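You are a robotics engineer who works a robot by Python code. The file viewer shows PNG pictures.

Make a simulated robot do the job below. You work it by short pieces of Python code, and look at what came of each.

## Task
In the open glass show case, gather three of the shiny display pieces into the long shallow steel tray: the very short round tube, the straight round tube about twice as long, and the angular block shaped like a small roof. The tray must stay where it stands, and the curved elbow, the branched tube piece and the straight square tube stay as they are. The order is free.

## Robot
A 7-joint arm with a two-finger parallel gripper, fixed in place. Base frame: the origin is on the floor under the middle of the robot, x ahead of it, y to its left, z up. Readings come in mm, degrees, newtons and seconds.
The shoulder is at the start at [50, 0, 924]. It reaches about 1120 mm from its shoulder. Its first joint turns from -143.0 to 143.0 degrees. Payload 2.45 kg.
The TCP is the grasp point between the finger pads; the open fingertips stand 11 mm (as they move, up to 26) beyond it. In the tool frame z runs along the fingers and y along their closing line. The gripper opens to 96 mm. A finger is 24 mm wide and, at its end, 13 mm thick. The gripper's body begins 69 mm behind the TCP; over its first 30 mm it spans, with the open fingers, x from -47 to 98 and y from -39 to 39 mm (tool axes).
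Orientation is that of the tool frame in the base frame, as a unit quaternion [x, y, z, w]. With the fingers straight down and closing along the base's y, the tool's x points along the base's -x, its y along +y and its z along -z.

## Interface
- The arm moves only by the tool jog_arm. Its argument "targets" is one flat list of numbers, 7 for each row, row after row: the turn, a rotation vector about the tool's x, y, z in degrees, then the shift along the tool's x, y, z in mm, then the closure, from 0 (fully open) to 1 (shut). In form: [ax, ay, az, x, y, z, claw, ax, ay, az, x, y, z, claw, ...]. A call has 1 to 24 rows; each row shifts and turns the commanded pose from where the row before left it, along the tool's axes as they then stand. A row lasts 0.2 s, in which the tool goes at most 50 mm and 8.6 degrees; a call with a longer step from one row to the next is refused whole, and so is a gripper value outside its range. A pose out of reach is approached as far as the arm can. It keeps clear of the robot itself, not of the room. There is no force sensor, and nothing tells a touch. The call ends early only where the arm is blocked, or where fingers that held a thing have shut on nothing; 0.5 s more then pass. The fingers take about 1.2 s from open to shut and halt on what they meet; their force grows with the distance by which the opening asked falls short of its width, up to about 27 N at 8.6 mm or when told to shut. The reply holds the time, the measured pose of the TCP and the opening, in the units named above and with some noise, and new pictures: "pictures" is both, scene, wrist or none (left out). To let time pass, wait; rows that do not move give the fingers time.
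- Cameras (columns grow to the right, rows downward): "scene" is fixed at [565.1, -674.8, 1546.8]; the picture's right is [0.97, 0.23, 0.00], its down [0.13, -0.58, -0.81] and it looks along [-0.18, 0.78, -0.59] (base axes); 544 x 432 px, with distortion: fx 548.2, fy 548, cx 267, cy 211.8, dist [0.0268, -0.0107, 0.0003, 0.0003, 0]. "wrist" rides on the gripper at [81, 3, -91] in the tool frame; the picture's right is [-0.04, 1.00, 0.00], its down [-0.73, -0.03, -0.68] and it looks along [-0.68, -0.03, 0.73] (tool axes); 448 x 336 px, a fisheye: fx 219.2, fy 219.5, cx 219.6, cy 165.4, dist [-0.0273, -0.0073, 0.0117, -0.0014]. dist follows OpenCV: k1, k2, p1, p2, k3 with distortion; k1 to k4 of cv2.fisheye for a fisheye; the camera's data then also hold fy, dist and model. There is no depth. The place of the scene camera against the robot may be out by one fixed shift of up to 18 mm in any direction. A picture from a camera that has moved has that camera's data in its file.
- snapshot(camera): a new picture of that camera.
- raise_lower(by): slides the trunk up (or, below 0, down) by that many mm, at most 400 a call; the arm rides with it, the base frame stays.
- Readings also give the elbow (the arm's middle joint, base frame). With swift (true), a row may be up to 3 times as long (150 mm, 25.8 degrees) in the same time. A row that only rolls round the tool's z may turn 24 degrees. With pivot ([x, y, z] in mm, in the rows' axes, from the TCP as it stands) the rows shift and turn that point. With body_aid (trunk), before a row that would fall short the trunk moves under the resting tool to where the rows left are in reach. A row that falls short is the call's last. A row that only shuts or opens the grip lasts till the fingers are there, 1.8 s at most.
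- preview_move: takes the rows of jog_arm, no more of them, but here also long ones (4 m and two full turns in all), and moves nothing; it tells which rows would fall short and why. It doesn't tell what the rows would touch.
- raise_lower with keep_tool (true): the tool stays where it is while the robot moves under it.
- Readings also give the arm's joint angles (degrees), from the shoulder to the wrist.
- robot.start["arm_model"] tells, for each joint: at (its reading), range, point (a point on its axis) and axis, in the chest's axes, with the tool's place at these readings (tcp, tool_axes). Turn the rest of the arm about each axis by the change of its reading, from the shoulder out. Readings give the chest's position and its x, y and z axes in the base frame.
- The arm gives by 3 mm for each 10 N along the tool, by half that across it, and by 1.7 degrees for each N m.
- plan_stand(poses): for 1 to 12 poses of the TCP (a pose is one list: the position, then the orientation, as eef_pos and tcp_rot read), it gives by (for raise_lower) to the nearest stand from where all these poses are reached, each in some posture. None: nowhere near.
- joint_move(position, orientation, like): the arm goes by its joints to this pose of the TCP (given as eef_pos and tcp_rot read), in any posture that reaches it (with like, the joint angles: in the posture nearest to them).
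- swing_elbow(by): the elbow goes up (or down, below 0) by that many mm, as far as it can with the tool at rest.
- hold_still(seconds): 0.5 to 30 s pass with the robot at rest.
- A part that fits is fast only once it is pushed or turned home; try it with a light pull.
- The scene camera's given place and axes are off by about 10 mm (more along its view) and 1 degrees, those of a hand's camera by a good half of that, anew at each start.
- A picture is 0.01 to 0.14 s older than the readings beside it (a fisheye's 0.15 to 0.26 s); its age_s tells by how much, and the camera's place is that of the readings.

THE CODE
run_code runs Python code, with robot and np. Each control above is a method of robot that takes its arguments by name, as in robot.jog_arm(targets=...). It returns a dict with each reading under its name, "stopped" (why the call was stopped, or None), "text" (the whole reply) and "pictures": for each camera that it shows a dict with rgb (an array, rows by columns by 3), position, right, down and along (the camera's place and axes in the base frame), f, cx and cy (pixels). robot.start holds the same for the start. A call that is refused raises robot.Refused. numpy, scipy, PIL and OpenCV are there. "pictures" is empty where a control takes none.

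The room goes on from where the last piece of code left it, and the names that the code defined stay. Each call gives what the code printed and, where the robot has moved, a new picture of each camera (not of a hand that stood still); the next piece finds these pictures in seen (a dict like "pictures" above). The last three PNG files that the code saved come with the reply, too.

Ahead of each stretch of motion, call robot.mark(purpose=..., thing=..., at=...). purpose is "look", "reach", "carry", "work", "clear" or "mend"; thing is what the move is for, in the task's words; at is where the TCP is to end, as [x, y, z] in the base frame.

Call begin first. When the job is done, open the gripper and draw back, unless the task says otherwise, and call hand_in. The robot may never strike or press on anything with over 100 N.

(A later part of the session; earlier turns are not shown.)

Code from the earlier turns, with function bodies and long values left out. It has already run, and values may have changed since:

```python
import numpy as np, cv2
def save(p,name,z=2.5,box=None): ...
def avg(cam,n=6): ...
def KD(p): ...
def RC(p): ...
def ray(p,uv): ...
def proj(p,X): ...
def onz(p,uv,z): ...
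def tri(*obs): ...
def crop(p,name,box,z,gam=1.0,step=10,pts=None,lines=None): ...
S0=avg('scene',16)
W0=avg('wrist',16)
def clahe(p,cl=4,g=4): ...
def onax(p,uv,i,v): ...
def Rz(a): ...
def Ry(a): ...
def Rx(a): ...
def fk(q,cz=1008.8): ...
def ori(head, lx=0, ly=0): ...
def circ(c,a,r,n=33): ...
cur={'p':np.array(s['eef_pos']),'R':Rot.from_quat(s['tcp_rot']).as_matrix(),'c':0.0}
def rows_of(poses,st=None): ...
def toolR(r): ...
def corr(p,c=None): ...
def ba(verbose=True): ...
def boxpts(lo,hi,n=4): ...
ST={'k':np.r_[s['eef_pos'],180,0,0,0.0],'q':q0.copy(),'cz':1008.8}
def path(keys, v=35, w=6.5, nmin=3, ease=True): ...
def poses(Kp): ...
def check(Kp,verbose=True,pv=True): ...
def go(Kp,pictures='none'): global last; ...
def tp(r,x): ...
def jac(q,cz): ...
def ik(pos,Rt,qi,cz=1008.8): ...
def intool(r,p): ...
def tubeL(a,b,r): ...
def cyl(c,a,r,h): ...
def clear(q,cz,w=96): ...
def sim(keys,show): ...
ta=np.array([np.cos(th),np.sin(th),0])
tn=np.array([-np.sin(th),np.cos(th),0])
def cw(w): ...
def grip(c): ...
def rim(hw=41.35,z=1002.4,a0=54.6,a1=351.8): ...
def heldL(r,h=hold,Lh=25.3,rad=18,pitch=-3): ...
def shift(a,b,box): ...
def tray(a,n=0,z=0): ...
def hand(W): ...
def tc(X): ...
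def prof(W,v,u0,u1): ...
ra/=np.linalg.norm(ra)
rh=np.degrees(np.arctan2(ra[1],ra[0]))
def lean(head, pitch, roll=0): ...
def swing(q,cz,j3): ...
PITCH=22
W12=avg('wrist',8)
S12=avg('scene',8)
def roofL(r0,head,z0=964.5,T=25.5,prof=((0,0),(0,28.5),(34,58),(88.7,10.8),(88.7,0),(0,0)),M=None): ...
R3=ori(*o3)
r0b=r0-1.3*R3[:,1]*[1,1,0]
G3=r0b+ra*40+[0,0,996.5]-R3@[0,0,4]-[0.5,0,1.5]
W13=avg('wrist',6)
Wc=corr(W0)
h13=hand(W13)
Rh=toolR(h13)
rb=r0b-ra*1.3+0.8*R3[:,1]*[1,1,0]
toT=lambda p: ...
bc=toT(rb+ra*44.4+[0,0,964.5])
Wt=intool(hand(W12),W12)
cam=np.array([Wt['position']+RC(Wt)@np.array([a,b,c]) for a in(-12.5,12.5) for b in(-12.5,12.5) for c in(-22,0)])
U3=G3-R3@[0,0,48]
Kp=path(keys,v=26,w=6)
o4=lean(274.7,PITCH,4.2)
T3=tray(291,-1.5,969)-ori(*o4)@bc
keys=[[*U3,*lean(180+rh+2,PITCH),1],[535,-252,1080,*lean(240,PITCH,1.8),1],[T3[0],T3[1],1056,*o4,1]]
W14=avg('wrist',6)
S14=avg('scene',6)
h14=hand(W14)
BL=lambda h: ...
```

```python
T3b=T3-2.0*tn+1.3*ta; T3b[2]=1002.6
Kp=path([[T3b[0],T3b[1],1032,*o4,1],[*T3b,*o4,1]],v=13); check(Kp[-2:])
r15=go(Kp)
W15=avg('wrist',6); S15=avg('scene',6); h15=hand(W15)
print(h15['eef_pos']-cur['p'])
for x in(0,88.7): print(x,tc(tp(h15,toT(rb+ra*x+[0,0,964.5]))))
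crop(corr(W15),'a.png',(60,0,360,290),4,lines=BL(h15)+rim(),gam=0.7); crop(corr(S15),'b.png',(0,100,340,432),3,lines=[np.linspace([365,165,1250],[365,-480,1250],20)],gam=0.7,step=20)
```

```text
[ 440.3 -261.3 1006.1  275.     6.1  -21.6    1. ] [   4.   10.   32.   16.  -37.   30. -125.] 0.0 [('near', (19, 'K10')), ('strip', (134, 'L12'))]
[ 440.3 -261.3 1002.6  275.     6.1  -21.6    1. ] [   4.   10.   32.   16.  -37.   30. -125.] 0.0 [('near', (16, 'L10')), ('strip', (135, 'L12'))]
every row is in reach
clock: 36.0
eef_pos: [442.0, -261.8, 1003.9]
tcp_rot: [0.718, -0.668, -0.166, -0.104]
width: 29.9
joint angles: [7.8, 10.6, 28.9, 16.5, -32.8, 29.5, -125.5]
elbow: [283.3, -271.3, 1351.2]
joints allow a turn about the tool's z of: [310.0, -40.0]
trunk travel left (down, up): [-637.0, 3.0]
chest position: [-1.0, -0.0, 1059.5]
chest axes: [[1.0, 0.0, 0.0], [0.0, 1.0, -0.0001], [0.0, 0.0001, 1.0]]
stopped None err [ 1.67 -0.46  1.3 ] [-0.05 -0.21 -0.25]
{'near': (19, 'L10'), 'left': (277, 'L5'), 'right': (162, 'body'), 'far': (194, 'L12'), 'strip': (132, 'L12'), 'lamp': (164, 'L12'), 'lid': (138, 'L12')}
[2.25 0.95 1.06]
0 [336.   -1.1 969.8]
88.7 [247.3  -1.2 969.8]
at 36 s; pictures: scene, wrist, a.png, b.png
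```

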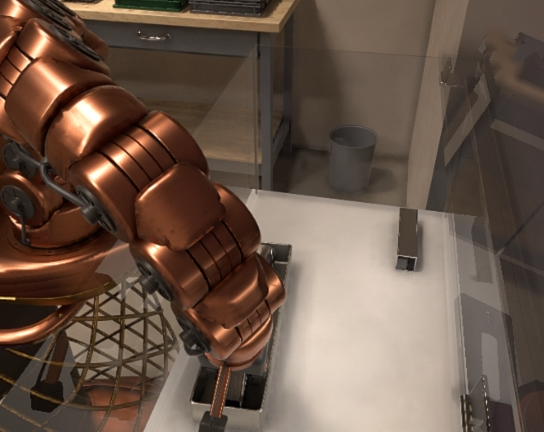

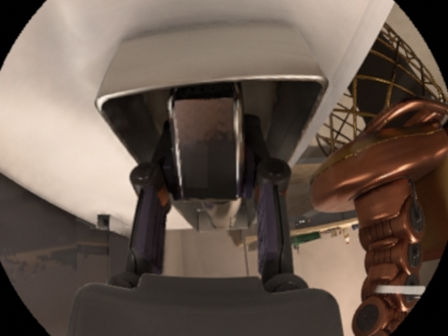

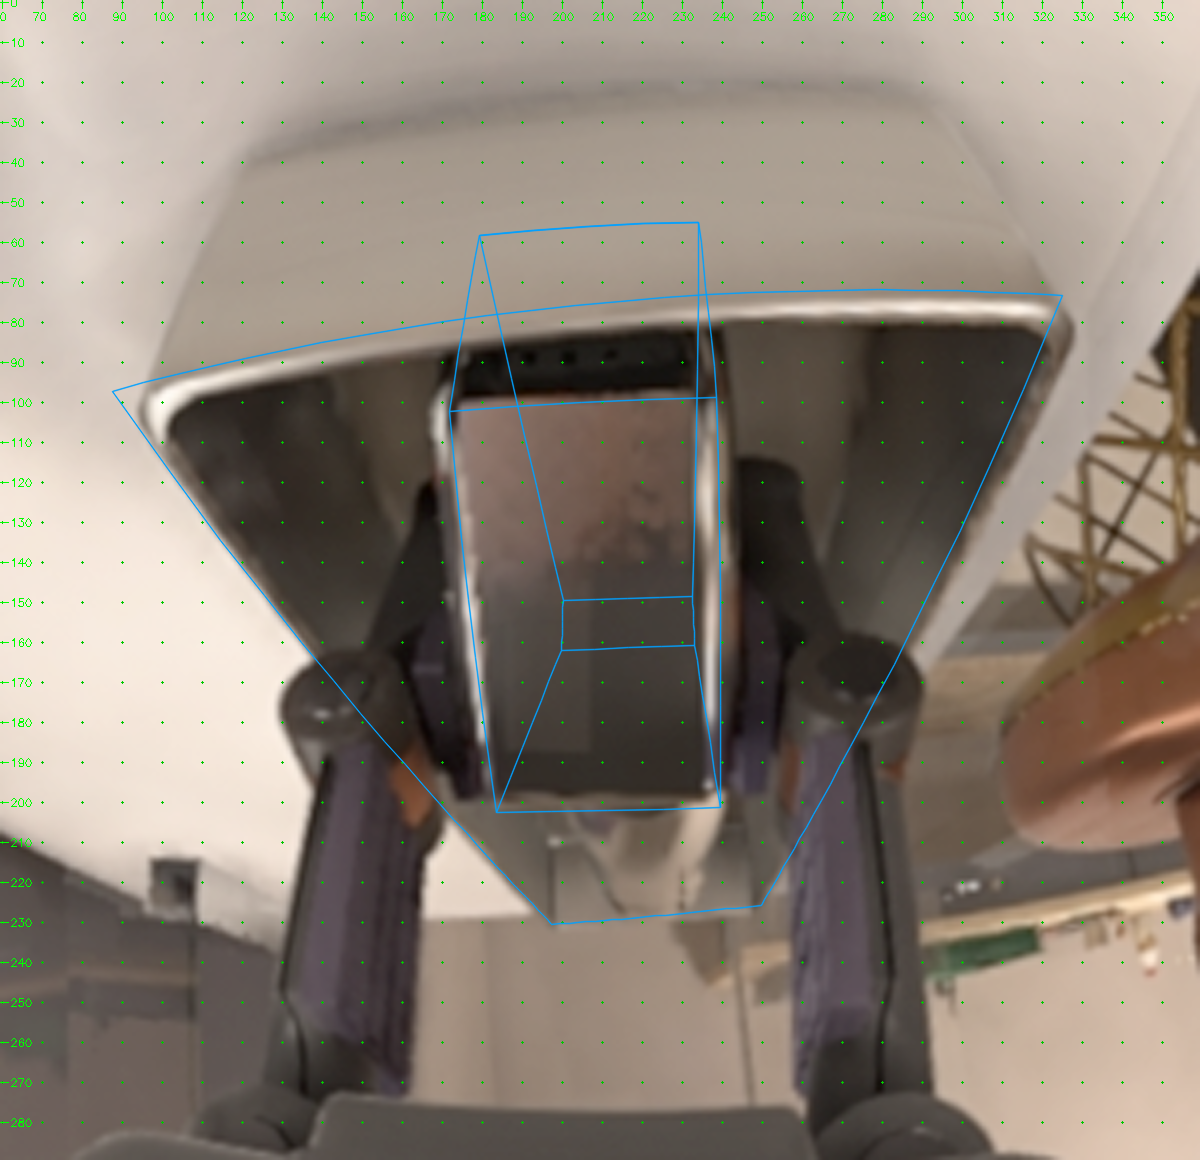

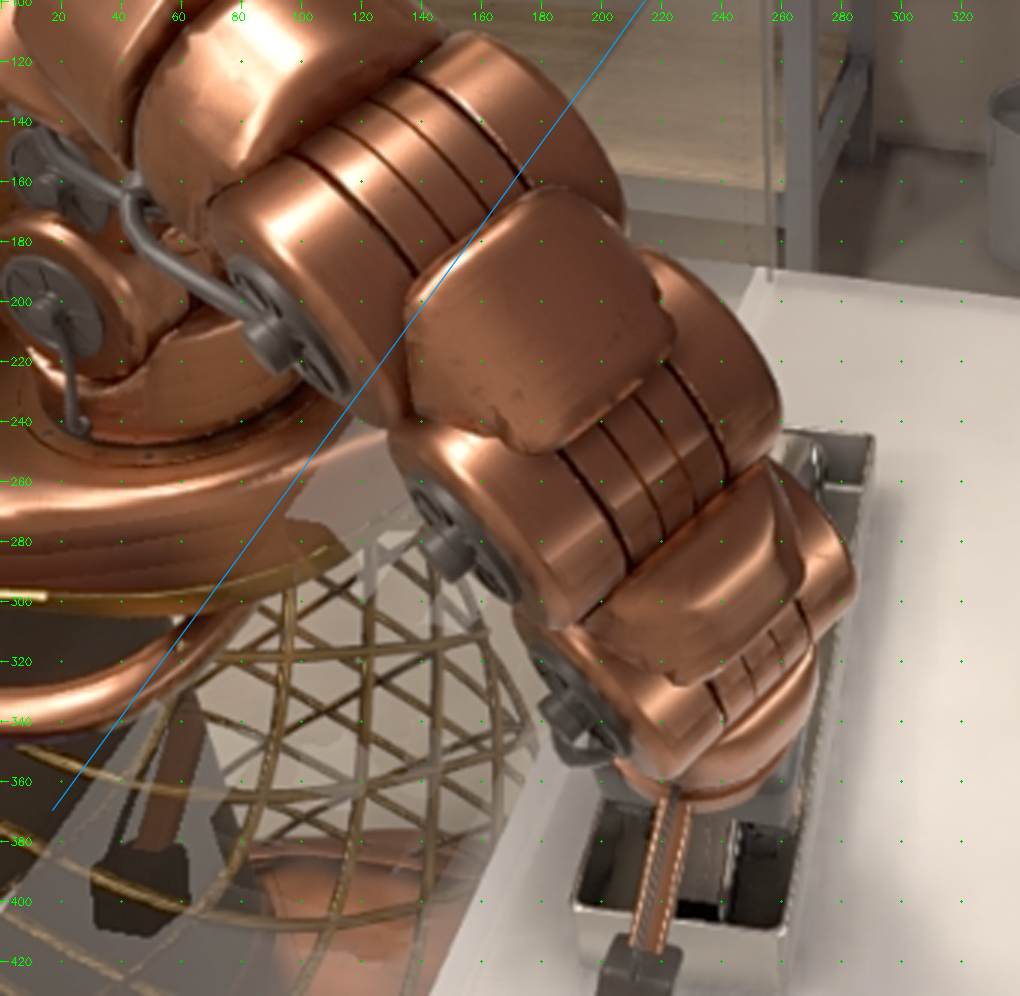

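```python
END=[495,-275,1290]
robot.mark(purpose='clear',thing='the angular block shaped like a small roof',at=END)
k=ST['k'].copy(); k[:3]-=1.2*tn; k[6]=cw(38); r16=go(k[None])
W16=avg('wrist',4); S16=avg('scene',4)
crop(W16,'a.png',(60,0,360,290),4,gam=0.6)
p=ST['k'][:3]
keys=[[p[0],p[1]-4,1062,*o4,cw(38)],[470,-272,1160,275,2,-13,0.2],[*END,275,-3,-3,0]]
Kp=path(keys,v=32); check(Kp)
```

```text
clock: 36.7
eef_pos: [441.9, -260.5, 1002.0]
tcp_rot: [0.718, -0.668, -0.165, -0.104]
width: 38.4
joint angles: [8.1, 10.5, 28.9, 16.7, -33.1, 29.4, -125.3]
elbow: [279.7, -271.4, 1353.7]
joints allow a turn about the tool's z of: [310.0, -40.0]
trunk travel left (down, up): [-637.0, 3.0]
chest position: [-1.0, -0.0, 1059.5]
chest axes: [[1.0, 0.0, 0.0], [0.0, 1.0, -0.0001], [0.0, 0.0001, 1.0]]
stopped None err [ 2.77  0.94 -0.6 ] [ 0.03 -0.13 -0.26]
{'near': (18, 'L10'), 'left': (279, 'L5'), 'right': (163, 'body'), 'far': (195, 'L12'), 'strip': (134, 'L12'), 'lamp': (166, 'L12'), 'lid': (140, 'L12')}
[ 439.1 -262.1 1012.3  275.     6.1  -21.6    0.6] [   8.   10.   29.   17.  -33.   30. -125.] 0.0 [('near', (23, 'K10')), ('strip', (134, 'L12'))]
[ 439.1 -263.5 1032.8  275.     6.1  -21.6    0.6] [   8.   10.   28.   16.  -32.   31. -125.] 0.0 [('near', (30, 'L11')), ('strip', (130, 'L12'))]
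[ 439.1 -265.4 1062.1  275.     6.1  -21.6    0.6] [   7.    9.   27.   15.  -32.   33. -125.] 0.0 [('near', (39, 'body')), ('strip', (130, 'L12'))]
[ 444.  -267.6 1090.9  275.     5.5  -20.3    0.5] [   6.    9.   26.   14.  -31.   34. -125.] 0.0 [('near', (43, 'body')), ('strip', (130, 'L12'))]
[ 454.5 -269.6 1118.2  275.     4.2  -17.5    0.4] [   5.    9.   25.   13.  -30.   34. -125.] 0.0 [('near', (51, 'body')), ('lid', (124, 'L12'))]
[ 465.6 -271.4 1145.4  275.     2.7  -14.4    0.2] [   4.    8.   23.   13.  -30.   34. -124.] 0.0 [('near', (60, 'body')), ('lid', (118, 'L12'))]
[ 473.3 -272.5 1173.7  275.     1.5  -11.9    0.2] [   3.    8.   22.   12.  -30.   35. -124.] 0.0 [('near', (66, 'body')), ('strip', (103, 'fing'))]
[ 479.7 -273.4 1202.3  275.     0.3   -9.6    0.1] [   2.    8.   20.   11.  -29.   36. -124.] 0.0 [('near', (50, 'fing')), ('strip', (94, 'fing'))]
[ 485.6 -274.2 1231.1  275.    -0.8   -7.4    0.1] [   1.    8.   19.    9.  -29.   37. -125.] 0.0 [('near', (53, 'fing')), ('strip', (86, 'fing'))]
[ 490.7 -274.8 1260.1  275.    -1.9   -5.2    0. ] [   1.    9.   18.    8.  -28.   38. -126.] 0.0 [('near', (60, 'fing')), ('strip', (81, 'fing'))]
[ 493.7 -275.  1280.4  275.    -2.6   -3.7    0. ] [   2.    9.   16.    7.  -27.   39. -126.] 1.0 [('near', (69, 'fing')), ('lid', (79, 'fing'))]
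[ 495. -275. 1290.  275.   -3.   -3.   -0.] [   6.    9.   14.    7.  -23.   39. -127.] 3.8 [('near', (74, 'fing')), ('lid', (76, 'fing'))]
every row is in reach
at 37 s; pictures: scene, wrist, a.png
```

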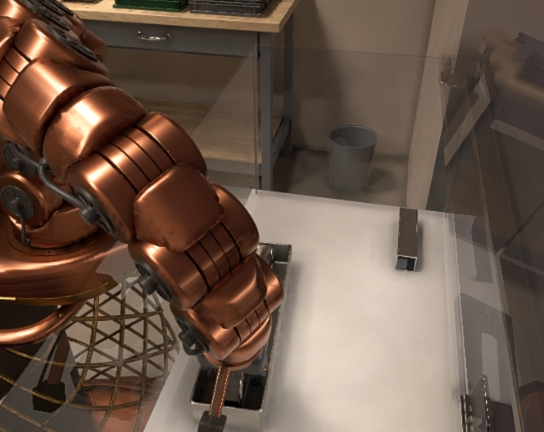

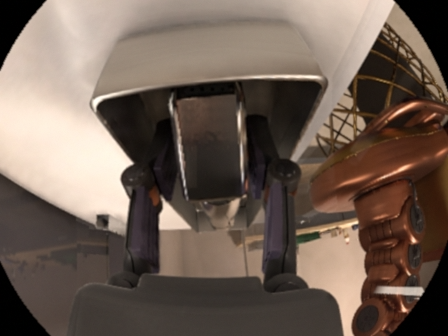

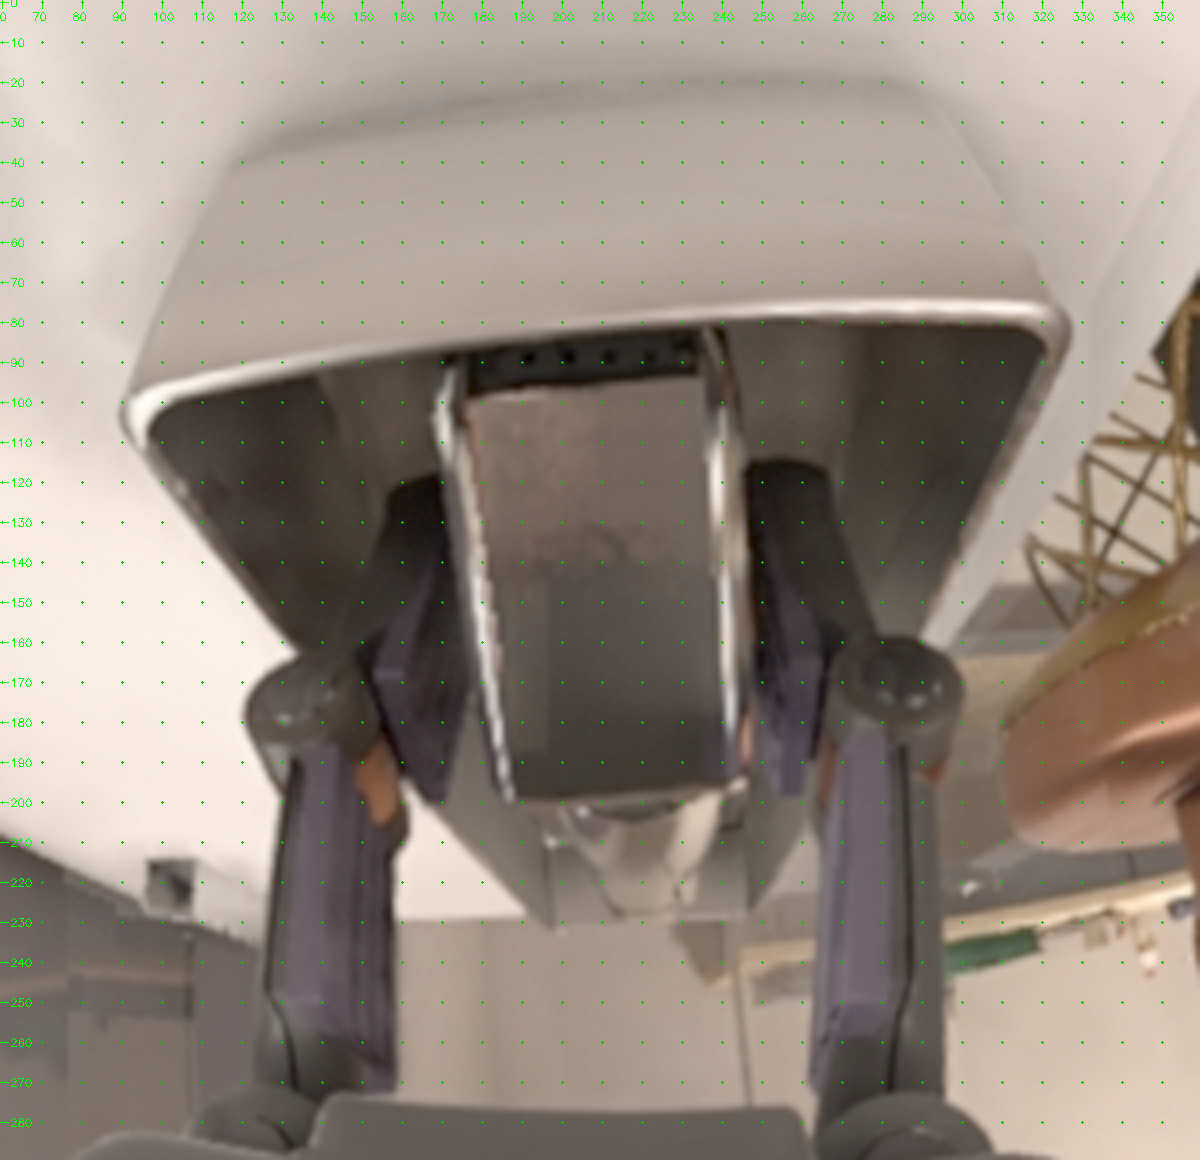

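```python
END=[490,-215,1290]
robot.mark(purpose='clear',thing='the angular block shaped like a small roof',at=END)
keys=[[p[0],p[1],1062,*o4,cw(38)],[468,-245,1160,275,1,-12,0.2],[*END,275,-6,0,0]]
Kp=path(keys,v=32); sim(keys,'out'); check(Kp,verbose=False)
r17=go(Kp)
S17=avg('scene',8); W17=avg('wrist',6)
print('tray',shift(S0,S17,(180,410,275,432)),shift(S0,S17,(226,232,247,275)),'square',shift(S0,S17,(393,200,425,278)))
crop(S17,'a.png',(160,200,460,432),4,gam=0.75,step=50); crop(W17,'b.png',(60,0,380,180),4,step=50)
```

```text
out [  -0.    5.   15.   12.  -28.   35. -114.] 0.0 end (67, 'near', 'fing') worst (23, 'near', 'L11', [439.0, -261.0, 1013.0])
every row is in reach
clock: 39.6
eef_pos: [493.8, -214.5, 1289.3]
tcp_rot: [0.736, -0.674, 0.04, -0.037]
width: 94.3
joint angles: [0.1, 5.1, 14.4, 12.4, -27.4, 34.8, -114.0]
elbow: [245.7, -140.0, 1522.5]
joints allow a turn about the tool's z of: [300.0, -60.0]
trunk travel left (down, up): [-637.0, 3.0]
chest position: [-1.3, 0.2, 1059.5]
chest axes: [[1.0, 0.0, 0.0003], [0.0, 1.0, -0.0003], [-0.0003, 0.0003, 1.0]]
stopped None err [ 3.8  0.5 -0.7] [ 0.25 -0.01 -0.03]
{'near': (71, 'fing'), 'left': (282, 'L5'), 'right': (269, 'body'), 'far': (152, 'fing'), 'strip': (84, 'fing'), 'lamp': (122, 'fing'), 'lid': (81, 'fing')}
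tray (0.987, array([ 0.14, -0.03], dtype=float32)) (0.984, array([ 1.17, -0.17], dtype=float32)) square (0.979, array([ 0.04, -0.04], dtype=float32))
at 40 s; pictures: scene, wrist, a.png, b.png
```

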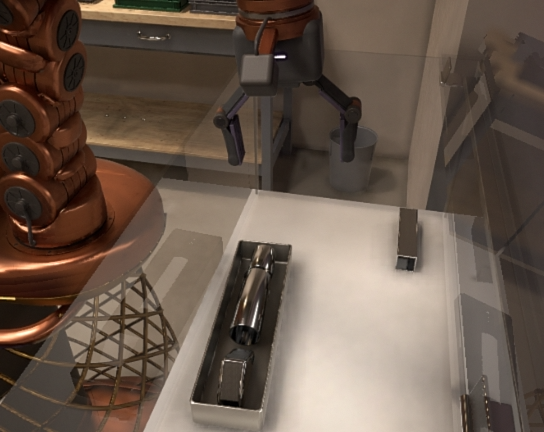

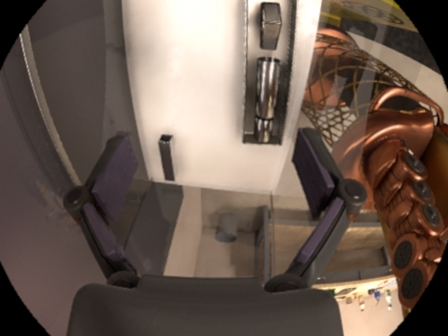

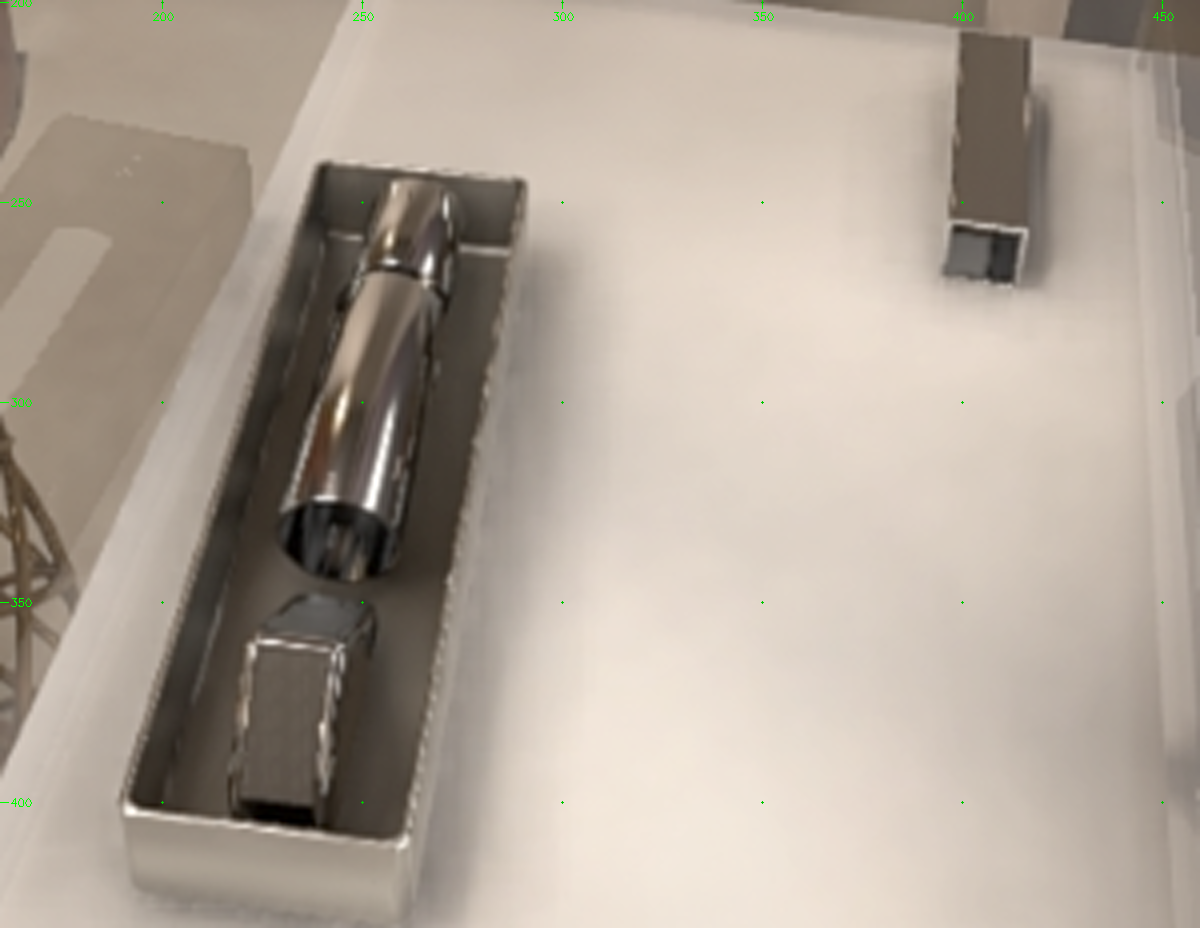

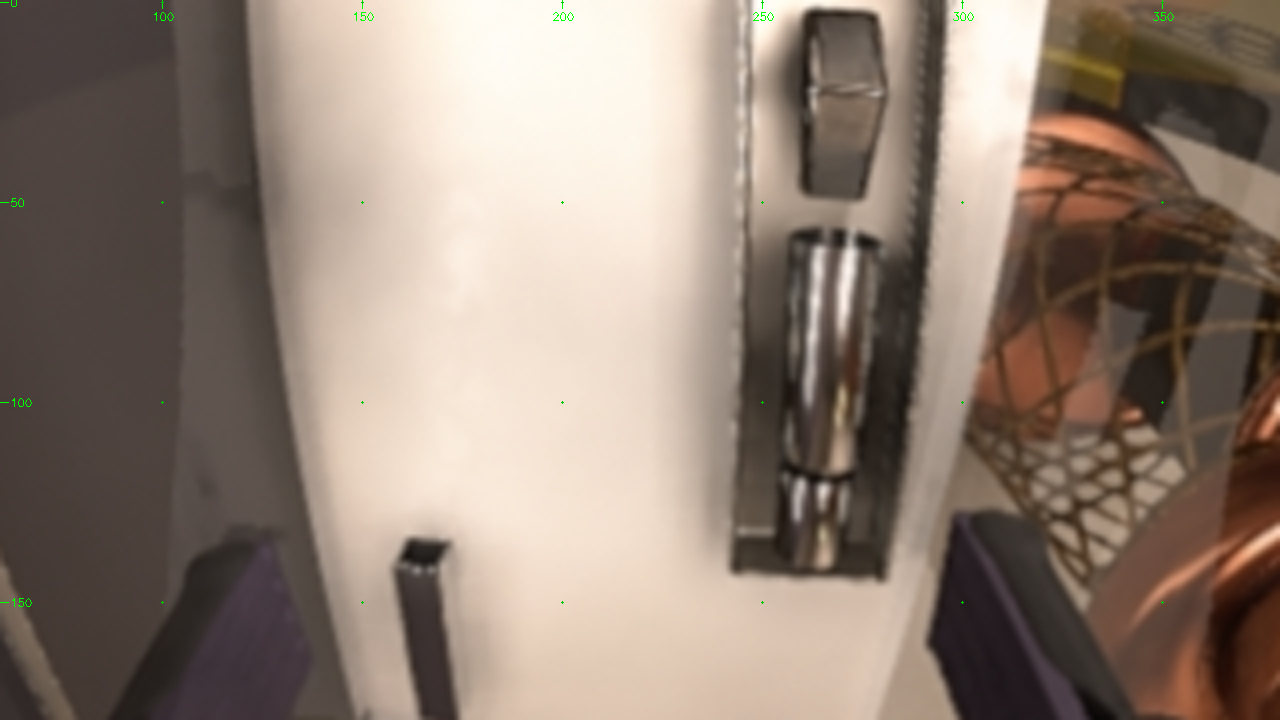

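Request:
hand_in()

```text
Handed in.
```

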